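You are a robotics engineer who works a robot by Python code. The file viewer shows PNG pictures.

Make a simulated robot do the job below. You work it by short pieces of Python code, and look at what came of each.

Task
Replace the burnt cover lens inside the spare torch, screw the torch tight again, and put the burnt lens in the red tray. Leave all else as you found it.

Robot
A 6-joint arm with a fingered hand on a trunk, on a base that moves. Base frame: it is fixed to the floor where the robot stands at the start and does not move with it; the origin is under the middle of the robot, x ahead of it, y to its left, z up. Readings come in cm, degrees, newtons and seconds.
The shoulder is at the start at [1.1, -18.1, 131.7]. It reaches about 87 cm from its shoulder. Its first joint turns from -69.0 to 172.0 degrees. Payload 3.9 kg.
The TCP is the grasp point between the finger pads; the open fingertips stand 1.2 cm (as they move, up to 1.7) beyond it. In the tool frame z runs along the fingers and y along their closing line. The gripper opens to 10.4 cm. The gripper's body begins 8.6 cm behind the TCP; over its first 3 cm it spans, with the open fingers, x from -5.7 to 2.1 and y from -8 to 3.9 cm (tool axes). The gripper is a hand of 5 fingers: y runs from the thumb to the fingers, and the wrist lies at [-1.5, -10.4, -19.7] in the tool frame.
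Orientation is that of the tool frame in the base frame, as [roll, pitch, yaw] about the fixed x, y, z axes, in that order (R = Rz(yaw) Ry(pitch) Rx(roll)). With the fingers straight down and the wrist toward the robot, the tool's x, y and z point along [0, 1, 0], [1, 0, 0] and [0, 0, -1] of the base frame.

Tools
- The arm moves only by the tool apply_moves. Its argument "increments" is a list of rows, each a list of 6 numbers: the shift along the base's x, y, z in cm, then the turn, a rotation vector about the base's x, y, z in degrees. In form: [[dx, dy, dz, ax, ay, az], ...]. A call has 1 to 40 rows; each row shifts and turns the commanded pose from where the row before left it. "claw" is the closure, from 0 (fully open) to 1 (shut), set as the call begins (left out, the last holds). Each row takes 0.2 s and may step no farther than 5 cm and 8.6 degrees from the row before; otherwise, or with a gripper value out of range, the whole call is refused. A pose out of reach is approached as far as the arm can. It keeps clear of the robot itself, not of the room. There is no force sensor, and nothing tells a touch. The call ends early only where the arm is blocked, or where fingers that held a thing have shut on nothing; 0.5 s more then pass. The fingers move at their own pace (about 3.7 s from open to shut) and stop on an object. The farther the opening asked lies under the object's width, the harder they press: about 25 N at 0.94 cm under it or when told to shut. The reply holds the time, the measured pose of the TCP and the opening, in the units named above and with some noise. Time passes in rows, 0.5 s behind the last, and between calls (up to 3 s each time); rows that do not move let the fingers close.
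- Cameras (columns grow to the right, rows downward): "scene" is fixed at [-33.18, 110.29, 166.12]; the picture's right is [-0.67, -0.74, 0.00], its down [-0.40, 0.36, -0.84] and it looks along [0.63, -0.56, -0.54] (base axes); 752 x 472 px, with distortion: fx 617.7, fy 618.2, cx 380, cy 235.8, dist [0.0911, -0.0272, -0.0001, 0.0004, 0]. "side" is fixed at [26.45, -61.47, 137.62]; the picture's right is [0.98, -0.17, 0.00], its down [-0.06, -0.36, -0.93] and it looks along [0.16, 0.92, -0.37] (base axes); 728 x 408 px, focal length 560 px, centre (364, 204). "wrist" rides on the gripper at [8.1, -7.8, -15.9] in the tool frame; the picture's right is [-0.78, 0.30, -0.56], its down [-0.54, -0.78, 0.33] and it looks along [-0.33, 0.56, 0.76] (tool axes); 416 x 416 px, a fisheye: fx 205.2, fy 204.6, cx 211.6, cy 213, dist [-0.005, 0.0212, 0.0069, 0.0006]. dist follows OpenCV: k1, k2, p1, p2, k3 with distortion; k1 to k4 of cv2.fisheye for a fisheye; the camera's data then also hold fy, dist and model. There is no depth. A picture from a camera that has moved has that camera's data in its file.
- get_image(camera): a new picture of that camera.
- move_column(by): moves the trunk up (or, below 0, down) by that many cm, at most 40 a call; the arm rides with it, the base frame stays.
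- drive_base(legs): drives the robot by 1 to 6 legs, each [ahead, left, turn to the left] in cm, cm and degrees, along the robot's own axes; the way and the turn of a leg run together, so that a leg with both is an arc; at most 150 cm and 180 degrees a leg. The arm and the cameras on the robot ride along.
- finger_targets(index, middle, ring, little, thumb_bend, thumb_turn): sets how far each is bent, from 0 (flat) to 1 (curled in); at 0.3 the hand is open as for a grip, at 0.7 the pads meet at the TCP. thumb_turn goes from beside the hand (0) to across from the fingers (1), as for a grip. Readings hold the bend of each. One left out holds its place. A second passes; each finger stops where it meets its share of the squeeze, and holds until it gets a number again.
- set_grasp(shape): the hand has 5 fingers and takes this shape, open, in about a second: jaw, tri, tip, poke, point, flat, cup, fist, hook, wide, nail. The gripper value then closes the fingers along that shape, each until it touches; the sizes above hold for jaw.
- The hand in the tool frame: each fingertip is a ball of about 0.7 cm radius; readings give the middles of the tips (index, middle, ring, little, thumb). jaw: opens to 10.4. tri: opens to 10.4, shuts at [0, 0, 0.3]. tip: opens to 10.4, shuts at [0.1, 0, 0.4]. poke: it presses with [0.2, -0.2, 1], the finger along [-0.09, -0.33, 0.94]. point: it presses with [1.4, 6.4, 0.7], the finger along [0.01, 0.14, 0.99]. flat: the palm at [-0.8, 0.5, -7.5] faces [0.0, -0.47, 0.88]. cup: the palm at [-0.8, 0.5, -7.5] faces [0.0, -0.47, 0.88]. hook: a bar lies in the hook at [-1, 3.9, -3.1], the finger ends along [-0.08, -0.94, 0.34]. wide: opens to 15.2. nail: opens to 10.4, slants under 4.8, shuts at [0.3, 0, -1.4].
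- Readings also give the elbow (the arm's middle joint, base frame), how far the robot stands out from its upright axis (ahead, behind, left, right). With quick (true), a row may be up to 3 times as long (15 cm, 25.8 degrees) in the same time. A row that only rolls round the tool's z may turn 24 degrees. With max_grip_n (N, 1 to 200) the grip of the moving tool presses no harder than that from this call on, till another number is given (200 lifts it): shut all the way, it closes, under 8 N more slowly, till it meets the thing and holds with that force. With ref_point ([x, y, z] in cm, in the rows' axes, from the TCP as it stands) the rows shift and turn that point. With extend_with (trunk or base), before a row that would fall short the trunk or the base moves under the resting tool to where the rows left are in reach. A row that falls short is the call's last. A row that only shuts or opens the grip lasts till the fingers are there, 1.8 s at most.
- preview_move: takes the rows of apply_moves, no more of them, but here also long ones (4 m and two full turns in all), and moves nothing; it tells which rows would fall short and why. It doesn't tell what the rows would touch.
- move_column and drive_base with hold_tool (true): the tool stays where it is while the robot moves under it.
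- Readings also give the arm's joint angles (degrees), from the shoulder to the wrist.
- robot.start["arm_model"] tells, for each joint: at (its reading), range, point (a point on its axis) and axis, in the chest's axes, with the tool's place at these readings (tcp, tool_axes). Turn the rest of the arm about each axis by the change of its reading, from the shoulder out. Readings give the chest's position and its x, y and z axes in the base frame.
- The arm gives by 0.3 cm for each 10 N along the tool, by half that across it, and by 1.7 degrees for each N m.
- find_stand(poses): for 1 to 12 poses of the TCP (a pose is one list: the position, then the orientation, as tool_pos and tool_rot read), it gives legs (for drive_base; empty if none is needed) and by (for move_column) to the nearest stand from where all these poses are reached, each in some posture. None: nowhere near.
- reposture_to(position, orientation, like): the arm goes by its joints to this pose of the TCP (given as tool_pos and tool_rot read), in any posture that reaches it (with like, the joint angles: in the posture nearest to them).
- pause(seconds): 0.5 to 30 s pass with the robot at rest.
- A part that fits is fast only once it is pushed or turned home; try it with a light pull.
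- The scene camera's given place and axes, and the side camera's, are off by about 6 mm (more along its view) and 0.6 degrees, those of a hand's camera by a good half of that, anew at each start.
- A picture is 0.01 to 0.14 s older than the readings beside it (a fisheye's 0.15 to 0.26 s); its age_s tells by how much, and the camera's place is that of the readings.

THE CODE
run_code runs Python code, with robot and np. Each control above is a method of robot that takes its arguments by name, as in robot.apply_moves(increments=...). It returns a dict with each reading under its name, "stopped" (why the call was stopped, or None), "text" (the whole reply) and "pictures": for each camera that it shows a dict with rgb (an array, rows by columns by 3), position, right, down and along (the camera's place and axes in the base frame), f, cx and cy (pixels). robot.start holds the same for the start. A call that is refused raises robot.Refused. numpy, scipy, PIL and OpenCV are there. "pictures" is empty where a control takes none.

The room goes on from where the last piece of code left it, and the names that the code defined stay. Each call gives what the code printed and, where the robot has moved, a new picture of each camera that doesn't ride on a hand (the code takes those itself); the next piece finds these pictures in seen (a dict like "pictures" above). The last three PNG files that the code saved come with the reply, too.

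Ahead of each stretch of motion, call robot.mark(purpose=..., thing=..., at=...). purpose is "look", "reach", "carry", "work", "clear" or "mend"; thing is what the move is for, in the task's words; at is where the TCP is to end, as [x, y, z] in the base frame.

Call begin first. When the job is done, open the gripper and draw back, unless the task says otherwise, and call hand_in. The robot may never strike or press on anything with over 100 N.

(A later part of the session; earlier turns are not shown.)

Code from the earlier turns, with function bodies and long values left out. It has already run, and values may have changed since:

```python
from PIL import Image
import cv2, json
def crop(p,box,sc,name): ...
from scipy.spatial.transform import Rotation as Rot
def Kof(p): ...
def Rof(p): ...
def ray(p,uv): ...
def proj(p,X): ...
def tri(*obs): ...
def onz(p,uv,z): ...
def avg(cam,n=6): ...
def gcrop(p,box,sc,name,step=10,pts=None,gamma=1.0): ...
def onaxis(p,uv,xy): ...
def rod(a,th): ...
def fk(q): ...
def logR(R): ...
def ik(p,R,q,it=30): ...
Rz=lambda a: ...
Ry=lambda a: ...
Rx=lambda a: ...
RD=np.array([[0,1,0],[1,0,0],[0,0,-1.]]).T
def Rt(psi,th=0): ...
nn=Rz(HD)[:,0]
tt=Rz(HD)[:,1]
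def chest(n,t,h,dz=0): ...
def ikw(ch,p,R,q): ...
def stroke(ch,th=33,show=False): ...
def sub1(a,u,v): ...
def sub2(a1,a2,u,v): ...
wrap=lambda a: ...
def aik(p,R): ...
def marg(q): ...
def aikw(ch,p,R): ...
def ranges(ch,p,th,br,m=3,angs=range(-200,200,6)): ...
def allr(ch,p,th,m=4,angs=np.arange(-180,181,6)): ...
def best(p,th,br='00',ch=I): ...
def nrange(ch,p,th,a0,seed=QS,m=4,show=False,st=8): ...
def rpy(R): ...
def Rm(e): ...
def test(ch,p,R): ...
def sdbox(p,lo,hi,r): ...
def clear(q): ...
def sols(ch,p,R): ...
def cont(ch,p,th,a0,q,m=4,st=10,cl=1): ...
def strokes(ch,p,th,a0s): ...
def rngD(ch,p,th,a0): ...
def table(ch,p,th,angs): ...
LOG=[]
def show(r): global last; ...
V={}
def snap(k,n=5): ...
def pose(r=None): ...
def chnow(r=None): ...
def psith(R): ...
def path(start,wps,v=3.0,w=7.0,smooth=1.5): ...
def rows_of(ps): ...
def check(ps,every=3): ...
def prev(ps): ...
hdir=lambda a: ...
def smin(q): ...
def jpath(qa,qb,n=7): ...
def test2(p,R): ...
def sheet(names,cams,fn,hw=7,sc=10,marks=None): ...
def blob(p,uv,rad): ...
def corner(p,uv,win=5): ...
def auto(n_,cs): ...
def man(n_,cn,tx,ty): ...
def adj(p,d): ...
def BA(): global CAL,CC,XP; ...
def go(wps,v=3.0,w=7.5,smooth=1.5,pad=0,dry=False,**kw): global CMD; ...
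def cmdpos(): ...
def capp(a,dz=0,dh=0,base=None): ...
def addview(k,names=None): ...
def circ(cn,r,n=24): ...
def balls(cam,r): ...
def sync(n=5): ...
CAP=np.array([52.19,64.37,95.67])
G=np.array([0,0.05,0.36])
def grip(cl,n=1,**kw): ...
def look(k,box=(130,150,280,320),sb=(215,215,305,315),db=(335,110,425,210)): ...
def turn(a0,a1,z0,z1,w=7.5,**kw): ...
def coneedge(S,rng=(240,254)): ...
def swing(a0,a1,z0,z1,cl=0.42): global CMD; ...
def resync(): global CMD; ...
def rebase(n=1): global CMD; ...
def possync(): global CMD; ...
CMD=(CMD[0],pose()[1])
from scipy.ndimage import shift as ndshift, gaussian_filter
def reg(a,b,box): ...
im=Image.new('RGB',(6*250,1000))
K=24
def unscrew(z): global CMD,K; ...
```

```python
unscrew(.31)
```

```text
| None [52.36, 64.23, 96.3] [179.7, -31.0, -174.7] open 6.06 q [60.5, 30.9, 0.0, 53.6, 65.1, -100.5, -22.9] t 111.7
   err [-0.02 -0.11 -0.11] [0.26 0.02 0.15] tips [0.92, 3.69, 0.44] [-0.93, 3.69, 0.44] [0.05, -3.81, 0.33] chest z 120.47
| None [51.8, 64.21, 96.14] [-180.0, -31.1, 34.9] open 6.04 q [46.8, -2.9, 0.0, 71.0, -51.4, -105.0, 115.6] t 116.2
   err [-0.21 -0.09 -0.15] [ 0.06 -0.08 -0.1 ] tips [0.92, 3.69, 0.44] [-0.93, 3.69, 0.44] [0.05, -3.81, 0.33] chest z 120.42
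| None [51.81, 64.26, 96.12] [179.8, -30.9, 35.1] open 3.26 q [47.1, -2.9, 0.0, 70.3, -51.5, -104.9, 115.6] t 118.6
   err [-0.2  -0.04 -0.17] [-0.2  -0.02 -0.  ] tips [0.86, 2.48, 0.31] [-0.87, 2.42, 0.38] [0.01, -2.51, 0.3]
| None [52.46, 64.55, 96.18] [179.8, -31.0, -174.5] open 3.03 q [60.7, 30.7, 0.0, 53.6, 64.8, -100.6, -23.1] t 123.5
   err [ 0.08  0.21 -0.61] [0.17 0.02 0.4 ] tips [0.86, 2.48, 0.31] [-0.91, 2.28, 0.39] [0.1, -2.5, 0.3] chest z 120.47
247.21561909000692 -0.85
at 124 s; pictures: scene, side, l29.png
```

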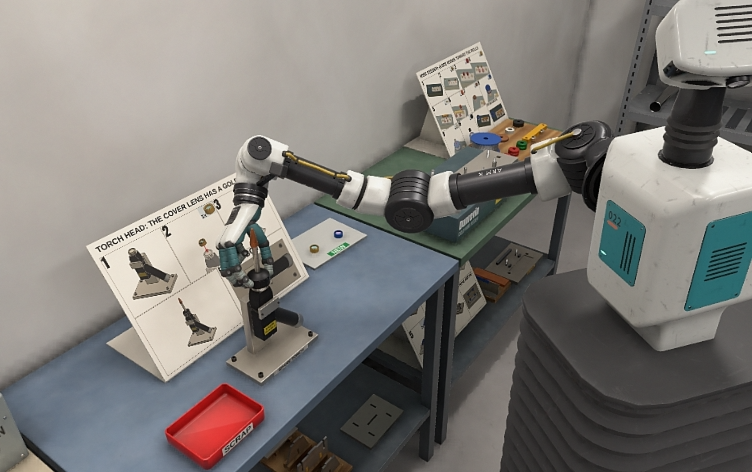

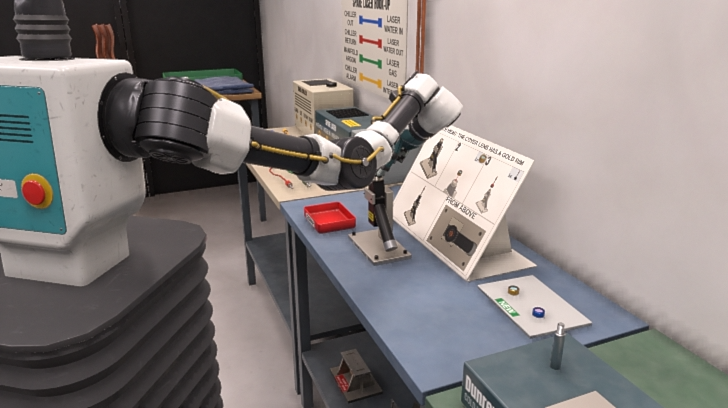

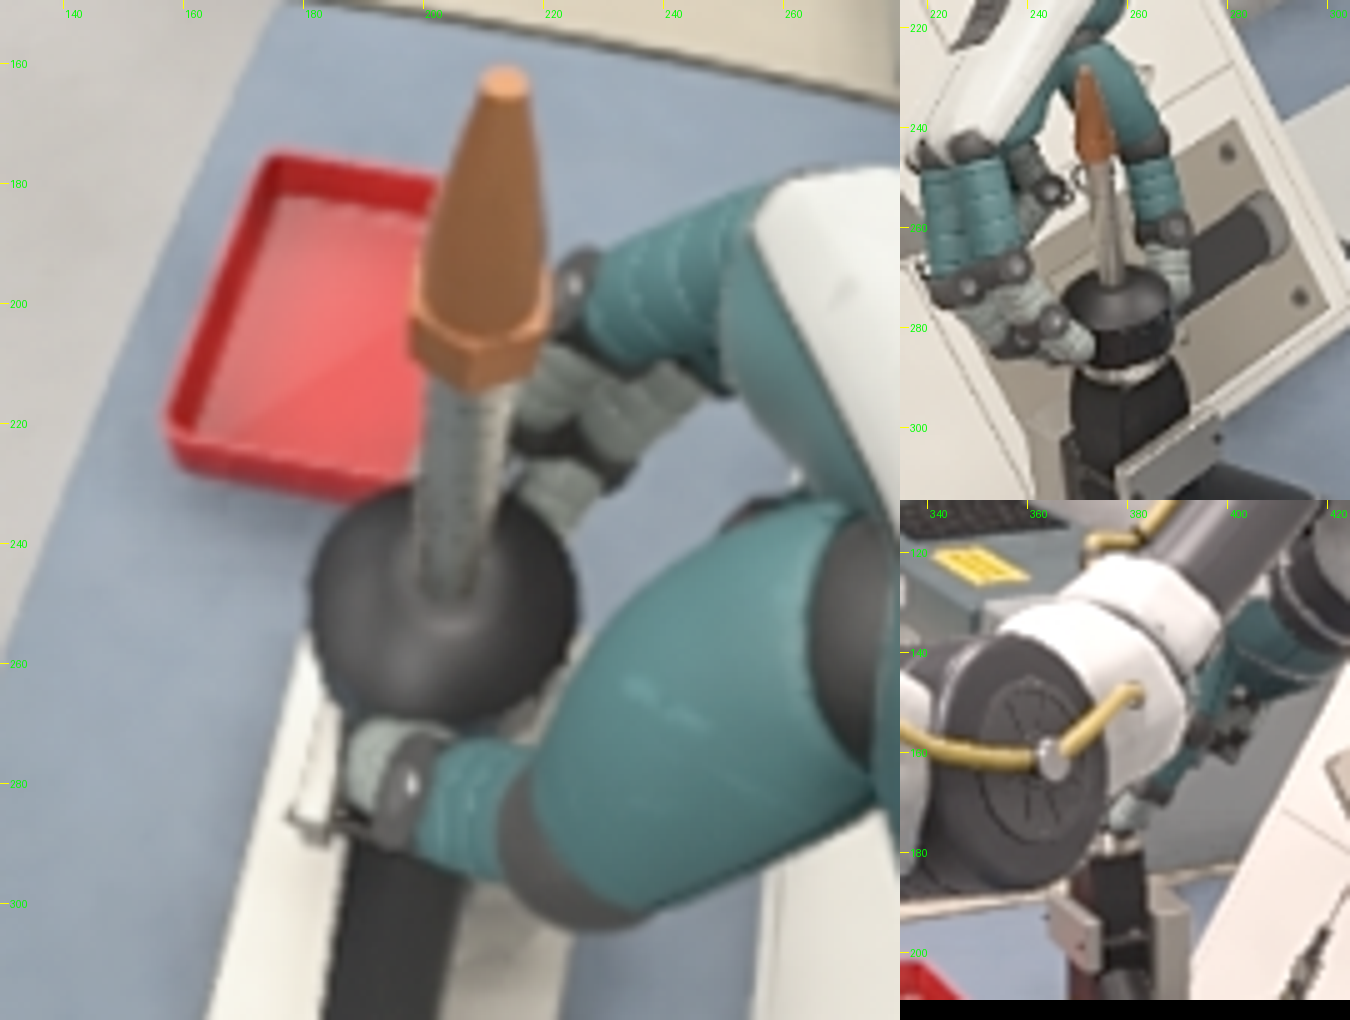

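```python
possync()
def gap(k):
    a=V[k]['S']['rgb'].astype(float).mean(2)[284:294,256:263]; a=(a/255)**2.2; return (a-a[[0,1,-1]].mean()).sum(0).mean().round(3)
print([gap(k) for k in(10,13,16,20,23,26,29)])
print([round(coneedge(V[k]['S']),2) for k in(7,11,14,18,21,24,27)])
im=Image.new('RGB',(6*250,1000))
for j,k in enumerate((10,16,20,23,26,29)): im.paste(gcrop(V[k]['S'],(246,222,271,297),10,None,step=5,gamma=.7),(250*j,0))
for j,k in enumerate((7,14,18,21,24,27)): im.paste(gcrop(V[k]['D'],(364,165,389,190),10,None,step=5,gamma=.7),(250*j,750))
im.save('a.png')
```

```text
possync [-0.08  0.03 -0.27]
[np.float64(0.275), np.float64(0.33), np.float64(0.362), np.float64(0.398), np.float64(0.48), np.float64(0.528), np.float64(0.567)]
[np.float64(248.82), np.float64(248.38), np.float64(248.38), np.float64(247.81), np.float64(247.95), np.float64(247.46), np.float64(247.53)]
at 124 s; pictures: scene, side, a.png
```

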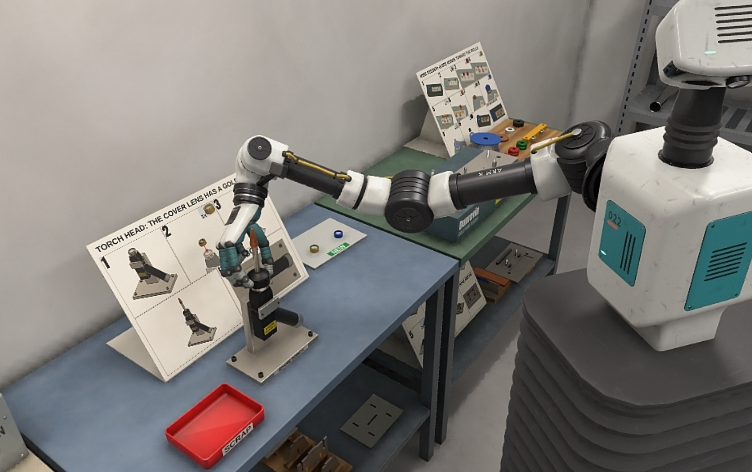

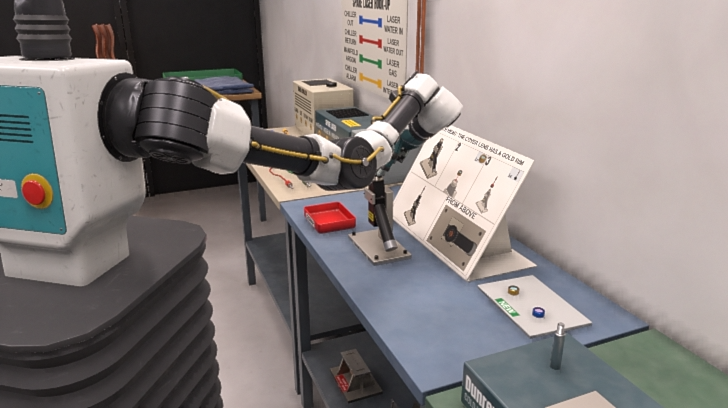

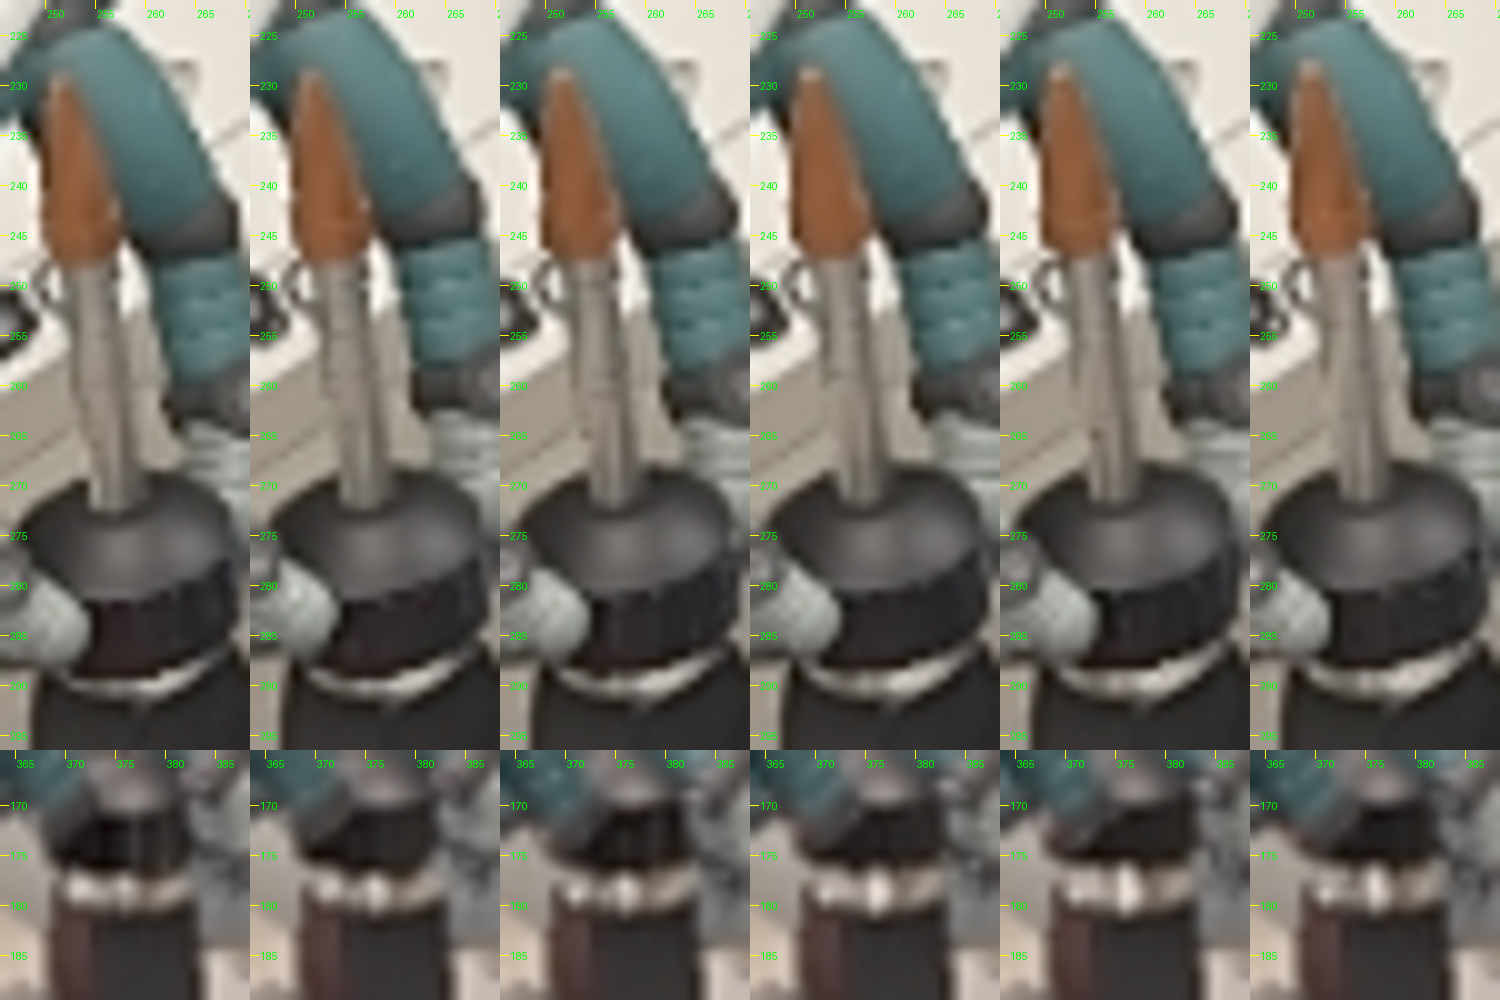

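```python
def adopt(th=0.06):
    global CMD
    p=possync(); d=p-CMD[0]; CMD=(CMD[0]+d*(np.abs(d)>th),CMD[1])
def unscrew(z):
    global K,CMD
    robot.mark(purpose='reach',thing='torch nose (new grip)',at=capp(-55)[0].tolist())
    adopt()
    go([capp(95,z+.1)],v=.6,smooth=1,claw=.42,pad=3)
    adopt()
    turn(95,-55,z+.1,z,w=8.4)
    snap(K)
    grip(1.0)
    snap(K+1)
    robot.mark(purpose='work',thing='torch nose (unscrew)',at=capp(95)[0].tolist())
    turn(-55,95,z,z+.45)
    snap(K+2);look(K+2);print(coneedge(V[K+2]['S']),gap(K+2));K+=3
unscrew(.33)
```

```text
possync [-0.08  0.03 -0.27]
| None [52.34, 64.28, 96.37] [179.9, -30.9, -174.7] open 5.95 q [60.8, 30.7, 0.0, 53.3, 64.6, -100.7, -23.0] t 126.2
   err [-0.04 -0.06 -0.04] [ 0.09 -0.09  0.25] tips [0.94, 3.68, 0.33] [-0.88, 3.65, 0.46] [-0.03, -3.8, 0.34] chest z 120.39
   possync [0.03 0.07 0.04]
| None [51.88, 64.16, 96.2] [179.8, -30.8, 35.4] open 5.94 q [47.1, -2.8, 0.0, 70.6, -51.3, -104.9, 115.2] t 131.2
   err [-0.13 -0.14 -0.11] [-0.26  0.06  0.3 ] tips [0.94, 3.68, 0.33] [-0.88, 3.65, 0.46] [-0.03, -3.8, 0.34] chest z 120.5
| None [51.91, 64.18, 96.2] [179.8, -30.8, 35.2] open 3.2 q [47.1, -2.8, 0.0, 70.5, -51.4, -104.9, 115.2] t 132.9
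   err [-0.1  -0.12 -0.11] [-0.26  0.06  0.1 ] tips [0.89, 2.3, 0.43] [-1.01, 2.36, 0.34] [0.02, -2.53, 0.33]
| None [52.38, 64.41, 96.41] [180.0, -31.2, -174.9] open 2.98 q [60.6, 30.9, 0.0, 53.8, 65.1, -100.7, -22.7] t 137.8
   err [ 0.    0.07 -0.35] [-0.02  0.2   0.1 ] tips [0.89, 2.3, 0.43] [-1.08, 2.46, 0.4] [0.01, -2.56, 0.33] chest z 120.42
246.91753614152304 0.601
at 138 s; pictures: scene, side, l32.png
```

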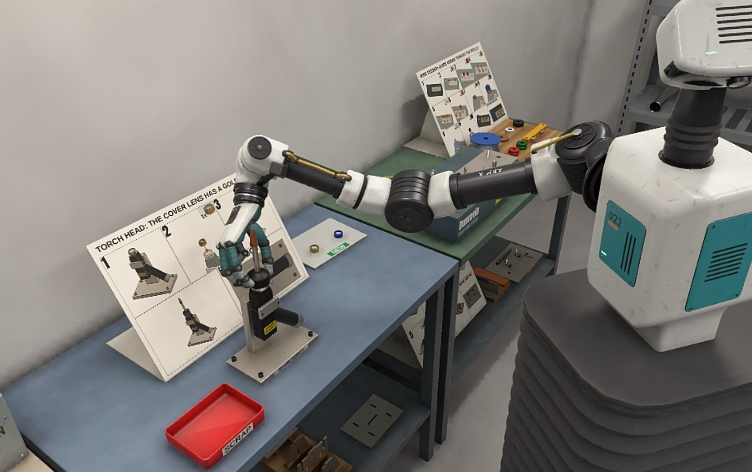

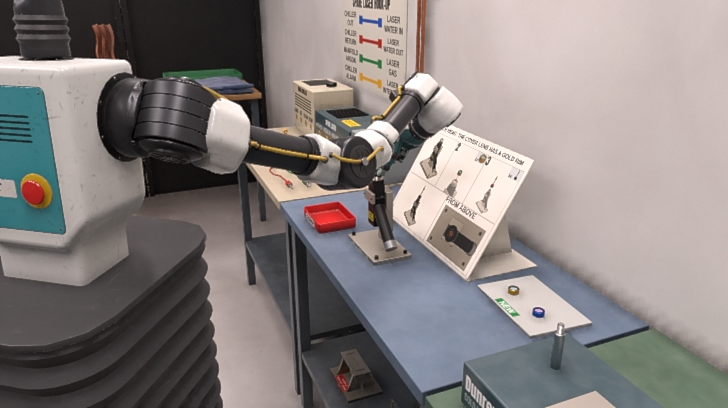

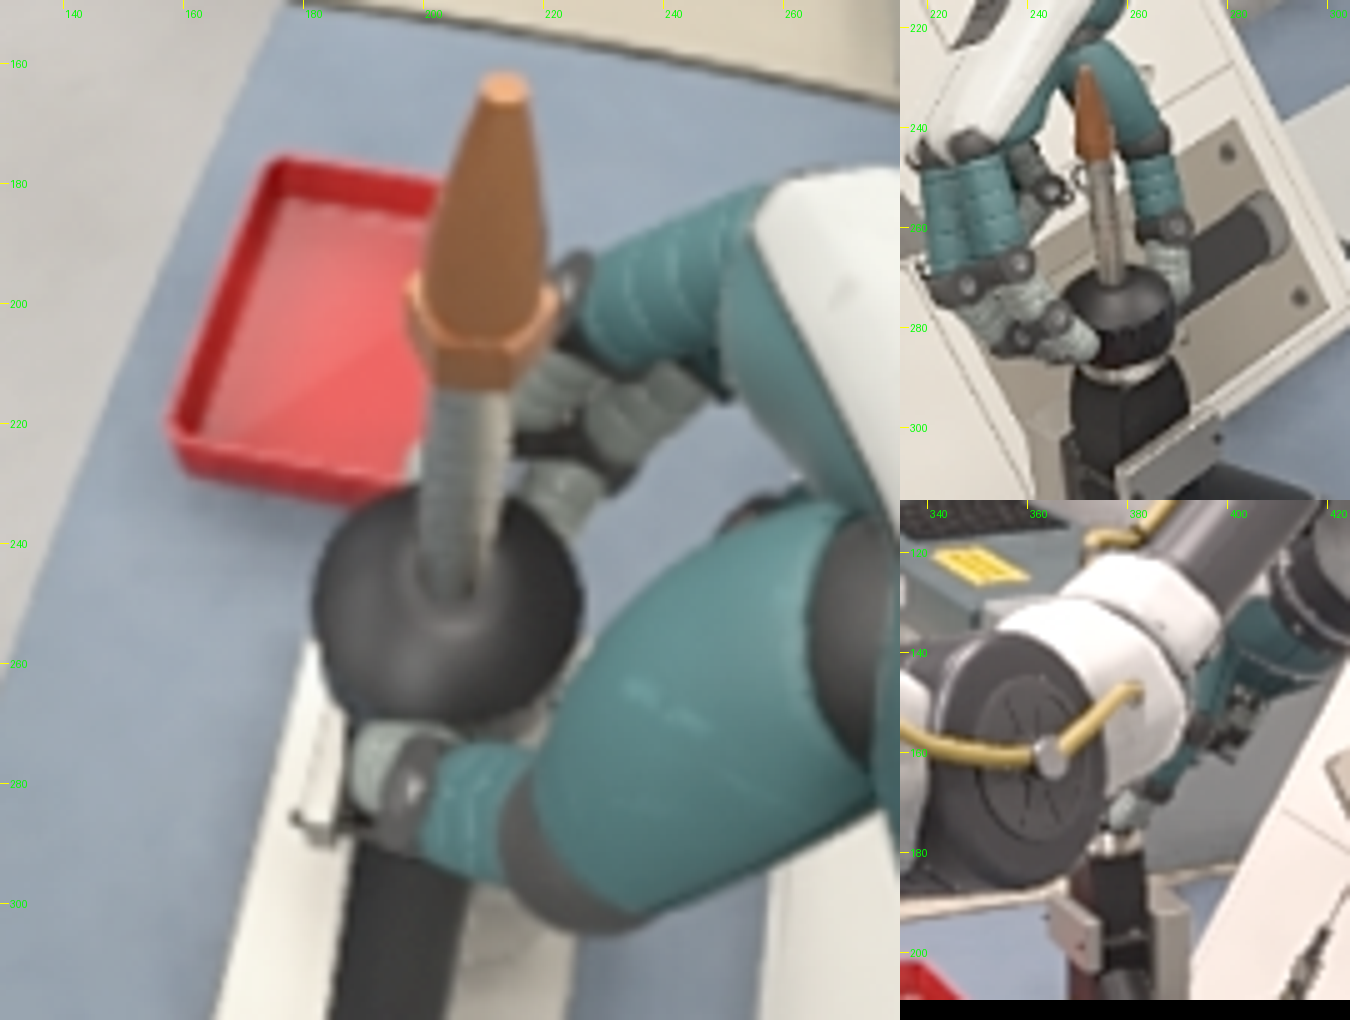

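```python
for z in(.39,.44):
    e0=coneedge(V[K-1]['S']); unscrew(z)
    if e0-coneedge(V[K-1]['S'])>.7 or last['stopped'] or pose()[0][2]-CMD[0][2]>-.18: break
```

```text
possync [ 0.   -0.04 -0.02]
| None [52.41, 64.5, 96.43] [-179.9, -31.2, -175.0] open 5.97 q [60.9, 30.7, 0.0, 53.2, 64.8, -100.8, -22.8] t 139.9
   err [ 0.03  0.16 -0.04] [-0.1   0.19  0.05] tips [0.94, 3.69, 0.44] [-0.92, 3.63, 0.34] [-0.02, -3.81, 0.24] chest z 120.47
   possync [-0.02 -0.01 -0.09]
| None [51.9, 64.29, 96.24] [179.9, -31.0, 35.2] open 5.97 q [47.1, -2.8, 0.0, 70.6, -51.4, -104.9, 115.4] t 144.9
   err [-0.11 -0.01 -0.13] [-0.07 -0.05  0.15] tips [0.94, 3.69, 0.44] [-0.92, 3.63, 0.34] [-0.02, -3.81, 0.24] chest z 120.45
| None [51.9, 64.29, 96.27] [179.9, -31.0, 35.2] open 3.13 q [47.1, -2.8, 0.0, 70.7, -51.4, -104.9, 115.3] t 146.8
   err [-0.11 -0.01 -0.1 ] [-0.07 -0.05  0.15] tips [0.87, 2.2, 0.42] [-0.86, 2.38, 0.41] [0.03, -2.55, 0.25]
| None [52.45, 64.47, 96.29] [179.6, -30.8, -174.7] open 2.98 q [60.4, 30.9, 0.0, 54.2, 65.2, -100.7, -22.7] t 151.6
   err [ 0.07  0.13 -0.53] [ 0.36 -0.17  0.09] tips [0.94, 2.41, 0.44] [-1.01, 2.39, 0.42] [-0.07, -2.48, 0.32] chest z 120.45
247.01912387070772 0.688
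   possync [-0.03 -0.04 -0.06]
| None [52.43, 64.49, 96.27] [179.7, -30.9, -174.7] open 5.96 q [60.7, 30.7, 0.0, 53.4, 64.8, -100.5, -23.0] t 153.6
   err [ 0.05  0.15 -0.25] [ 0.27 -0.08  0.15] tips [0.89, 3.7, 0.35] [-0.95, 3.69, 0.42] [0.03, -3.82, 0.28] chest z 120.49
   possync [-0.08 -0.01 -0.05]
| None [52.08, 64.28, 96.2] [179.7, -31.0, 35.2] open 5.93 q [47.2, -2.7, 0.0, 70.7, -51.4, -104.9, 115.2] t 158.8
   err [ 0.07 -0.02 -0.22] [-0.21 -0.15  0.05] tips [0.89, 3.7, 0.35] [-0.95, 3.69, 0.42] [0.03, -3.82, 0.28] chest z 120.55
| None [51.99, 64.32, 96.19] [179.6, -30.9, 35.4] open 3.25 q [47.2, -2.7, 0.0, 70.5, -51.4, -104.8, 115.2] t 160.5
   err [-0.02  0.02 -0.23] [-0.34 -0.12  0.19] tips [0.95, 2.34, 0.37] [-0.92, 2.48, 0.39] [-0.05, -2.5, 0.31]
| None [52.4, 64.36, 96.52] [179.3, -31.1, -174.5] open 3.05 q [60.6, 31.0, 0.0, 53.8, 65.4, -100.5, -22.8] t 165.2
   err [ 0.02  0.02 -0.35] [0.59 0.15 0.14] tips [0.95, 2.34, 0.37] [-0.81, 2.36, 0.46] [-0.17, -2.54, 0.22] chest z 120.42
243.08386524259592 1.456
at 165 s; pictures: scene, side, l35.png, l38.png
```

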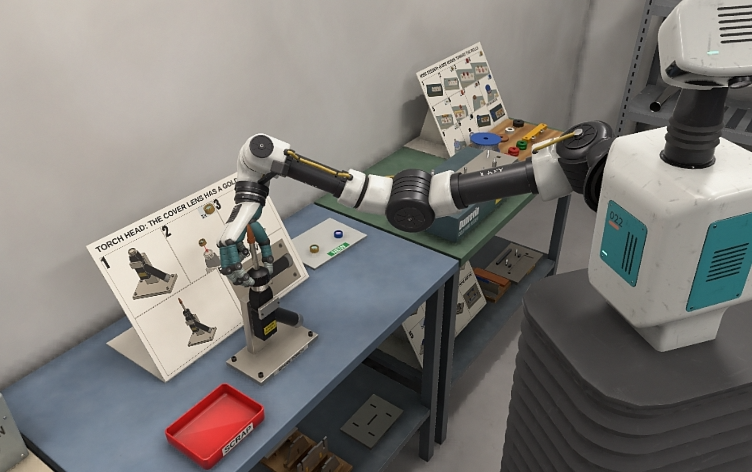

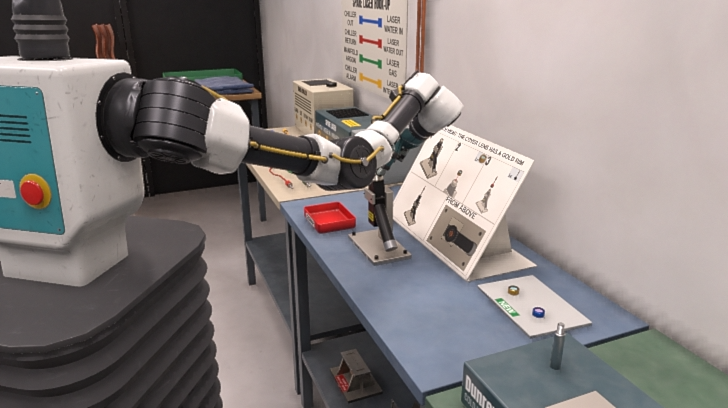

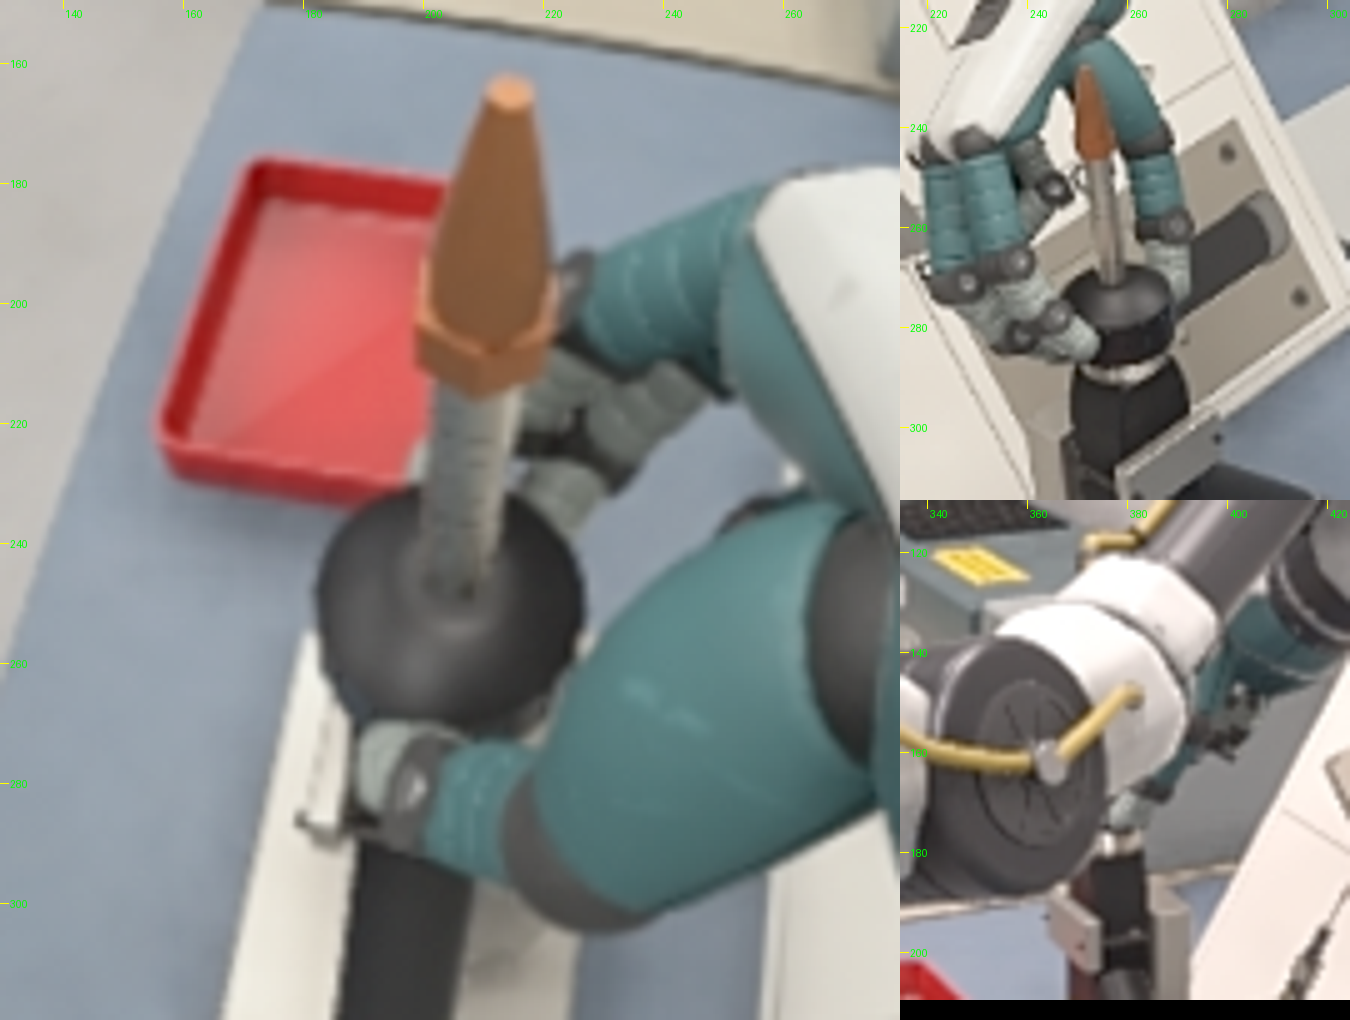

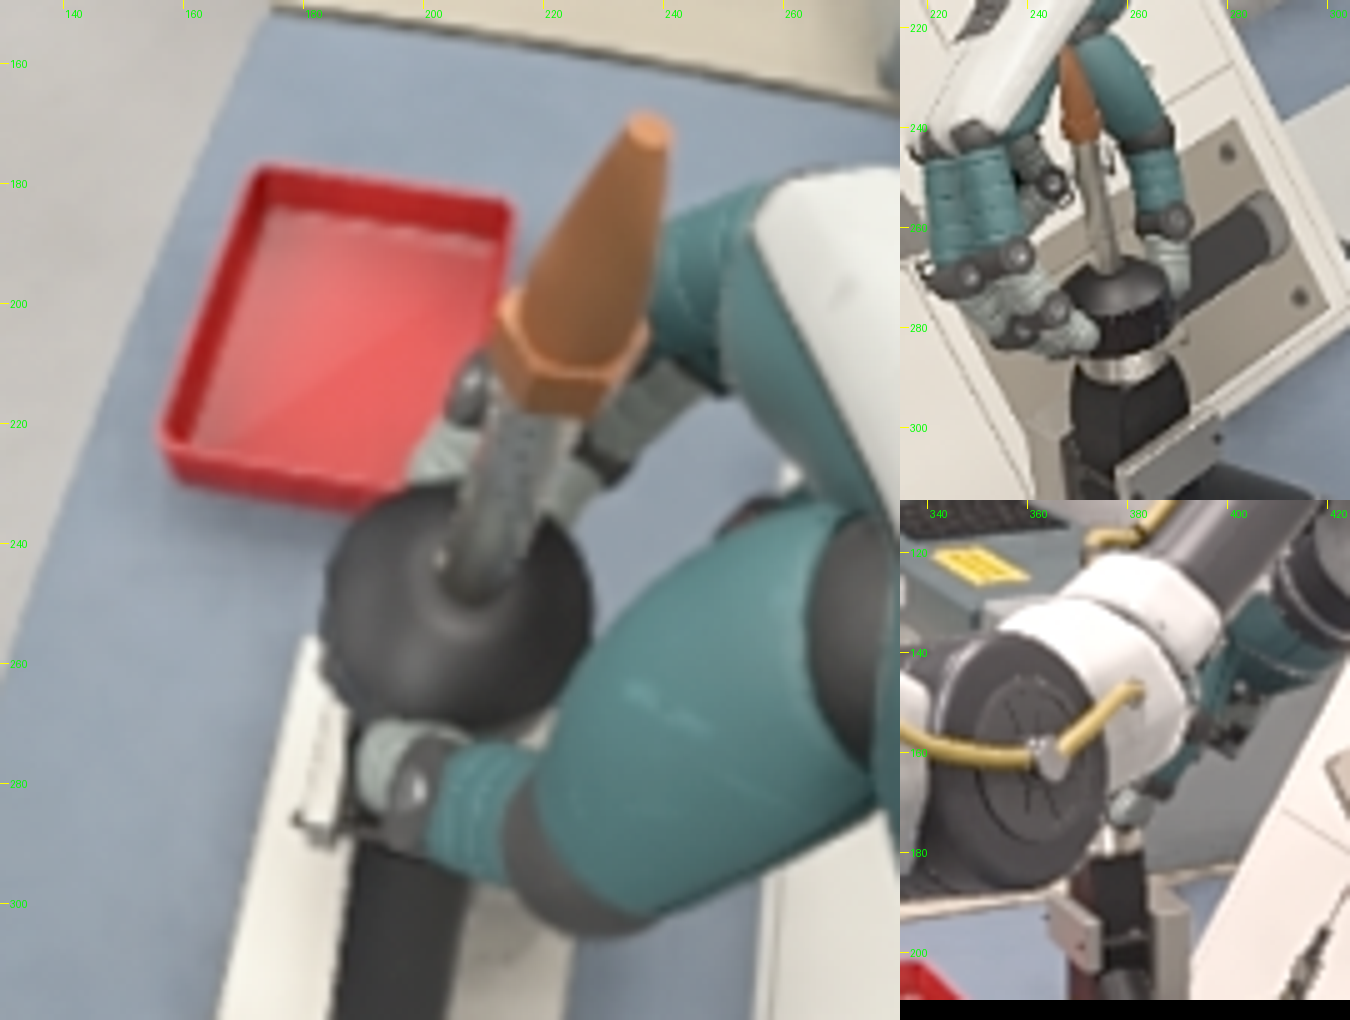

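```python
r_=V[7]['r']; 
def wtool():
    Ps=[];Rs=[]
    for k,v in V.items():
        p,R=pose(v['r']); cam=adj(v['W'],CAL['W']); Ps.append(R.T@(cam['position']-p)); Rs.append(R.T@Rof(cam))
    q=dict(V[7]['W']); q['position']=np.median(Ps,0); q['right'],q['down'],q['along']=Rot.from_matrix(Rs).mean().as_matrix().T; print(q['position'],np.std(Ps,0)); return q
WTOOL=wtool()
def tipuv(W,guess):
    a=W['rgb'].astype(float); yy,xx=np.mgrid[:416,:416]; uv=np.array(guess,float)
    sc=a[...,0]*((a[...,0]-a[...,2])>45)
    sm=cv2.filter2D(sc,-1,(np.hypot(*np.mgrid[-3:4,-3:4])<3.1).astype(float)); m=np.hypot(xx-uv[0],yy-uv[1])<4
    w=np.clip(sm-.96*sm[m].max(),0,None)*m; return np.array([(w*xx).sum(),(w*yy).sum()])/w.sum()
def axis_from(uv,C=G,L=11.08):
    o,d=ray(WTOOL,uv); b=(o-C)@d; t=-b-np.sqrt(b*b-((o-C)@(o-C)-L*L)); return (o+t*d-C)/L
def angs(u): return np.round([np.degrees(np.arctan2(u[0],-u[2])),np.degrees(np.arcsin(u[1]))],1)
for k,g in[(8,(215.5,163)),(10,(215.5,164)),(35,(214.5,165)),(37,(214,163)),(38,(237.3,171))]:
    uv=tipuv(V[k]['W'],g);print(k,uv,angs(axis_from(uv)))
cam=adj(V[38]['W'],CAL['W']); Sx=dict(CC['S'])
tp=tri((cam,(237.3,171)),(Sx,(247.7,224.3)));print(tp)
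u=pose()[1]@axis_from((237.3,171));print(u)
Cw=pose()[0]+pose()[1]@G
def ring(C,u,r,n=24):
    e1=np.cross(u,[1,0,0]);e1/=np.linalg.norm(e1);e2=np.cross(u,e1);a=np.arange(n)*2*np.pi/n;return C+r*(np.outer(np.cos(a),e1)+np.outer(np.sin(a),e2))
def capmodel(C,u): return np.r_[ring(C+.85*u,u,2.05),ring(C-.85*u,u,2.05),[C+u*t for t in(1.8,4,6,7.5,11.08)]]
gcrop(V[38]['S'],(235,215,285,300),12,'a.png',gamma=.7,pts=proj(Sx,capmodel(Cw,u)))
gcrop(V[38]['W'],(170,155,260,290),8,'b.png',gamma=.7,pts=proj(cam,capmodel(Cw,u)))
look(37)
```

```text
[  7.89  -7.67 -15.84] [0.09 0.11 0.1 ]
8 [216.66 163.  ] [30.4 -0.2]
10 [215.81 165.  ] [30.4 -1. ]
35 [214.46 165.46] [30.6 -1.3]
37 [216.42 164.08] [30.3 -0.6]
38 [237.71 171.94] [24.5 -1. ]
(array([ 53.55,  64.33, 107.17]), [0.03, 0.03])
[ 0.11 -0.01  0.99]
at 165 s; pictures: a.png, b.png, l37.png
```

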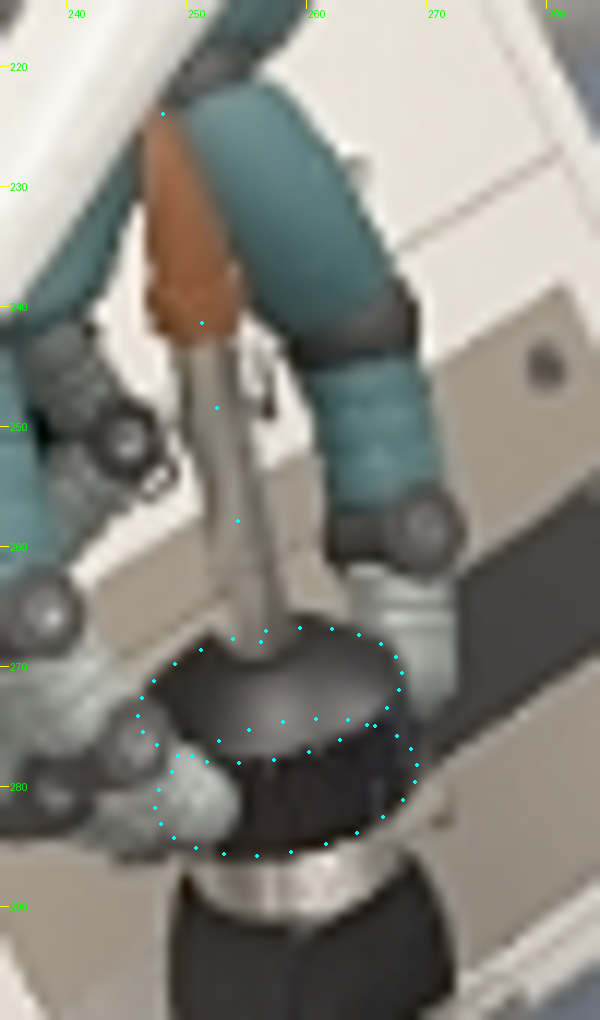

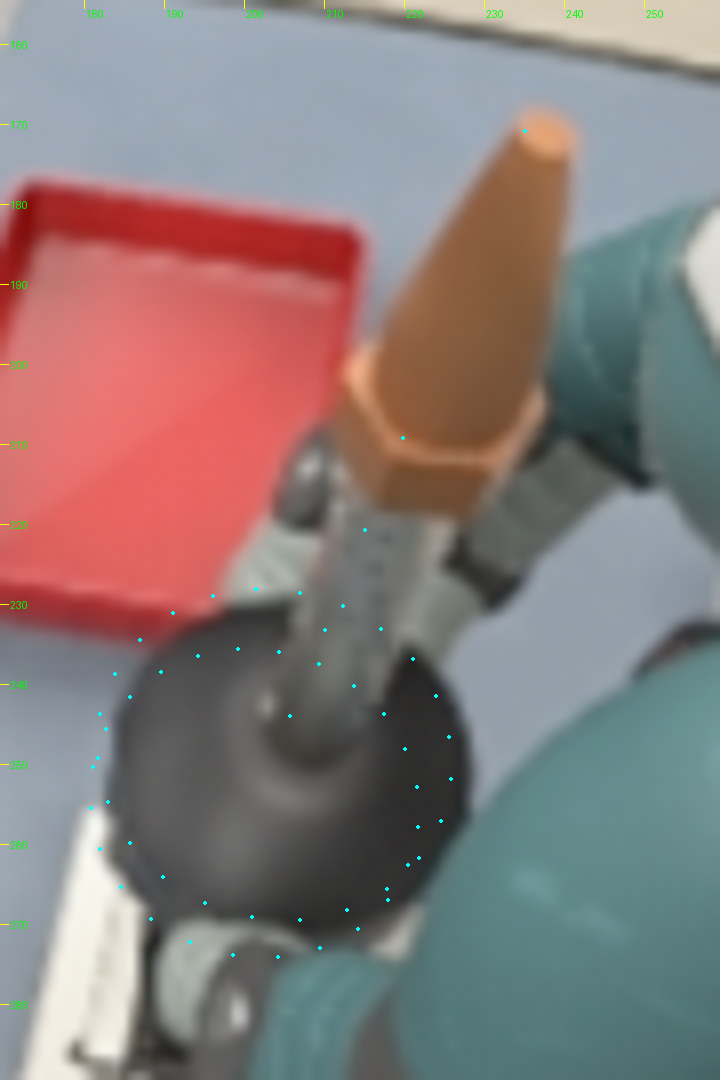

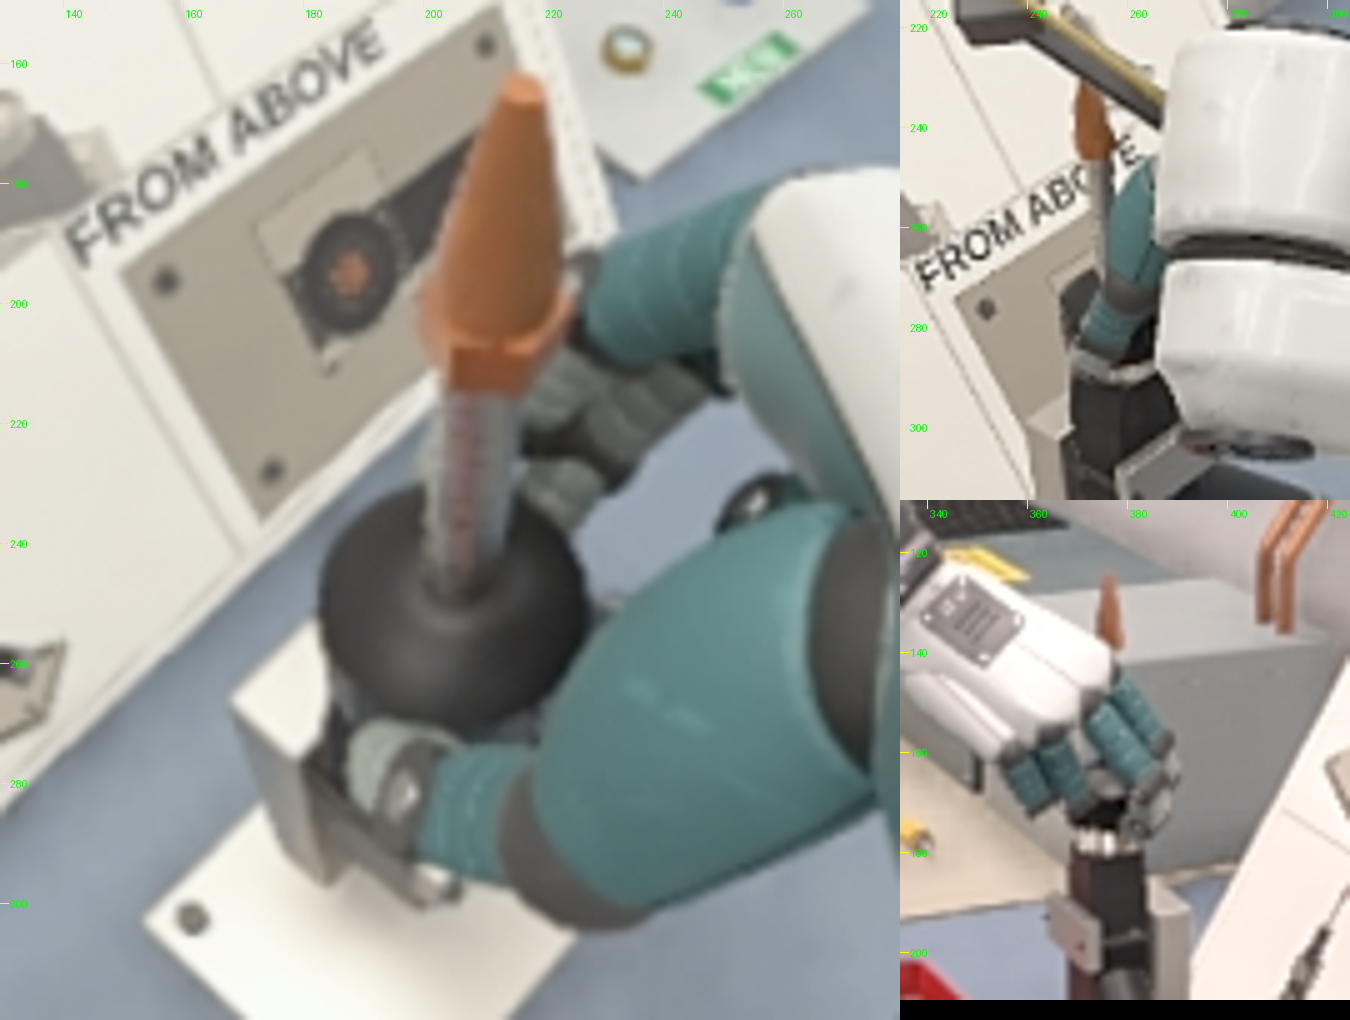

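```python
adopt()
def capq(C,a,th,ro=0,g=None):
    R=Rz(a)@RD@Rx(ro)@Ry(th); return (np.array(C,float)-R@(G if g is None else g),R)
PK=66*nn+35*tt; print(PK)
robot.mark(purpose='carry',thing='torch nose',at=[PK[0],PK[1],77.6])
go([capq(CAP+[0,0,1.1],95,26.5)+(.25,),capq(CAP+[0,0,2.3],95,25)+(.6,),capq(CAP+[0,0,4.5],85,25)+(1.2,)],w=4)
snap(39);look(39)
uv=tipuv(V[39]['W'],(237,171));print(uv,angs(axis_from(uv)))
```

```text
possync [ 0.01  0.   -0.12]
[56.94 48.36  0.  ]
| None [52.33, 64.43, 100.5] [179.8, -25.1, 175.2] open 3.05 q [53.8, 33.1, 0.0, 74.4, 62.3, -98.2, -6.1] t 167.1
   err [-0.01  0.12  0.  ] [0.19 0.08 0.12] tips [0.95, 2.34, 0.37] [-0.87, 2.4, 0.33] [-0.02, -2.49, 0.19] chest z 120.43
[237.75 170.  ] [24.6 -0.3]
at 167 s; pictures: scene, side, l39.png
```

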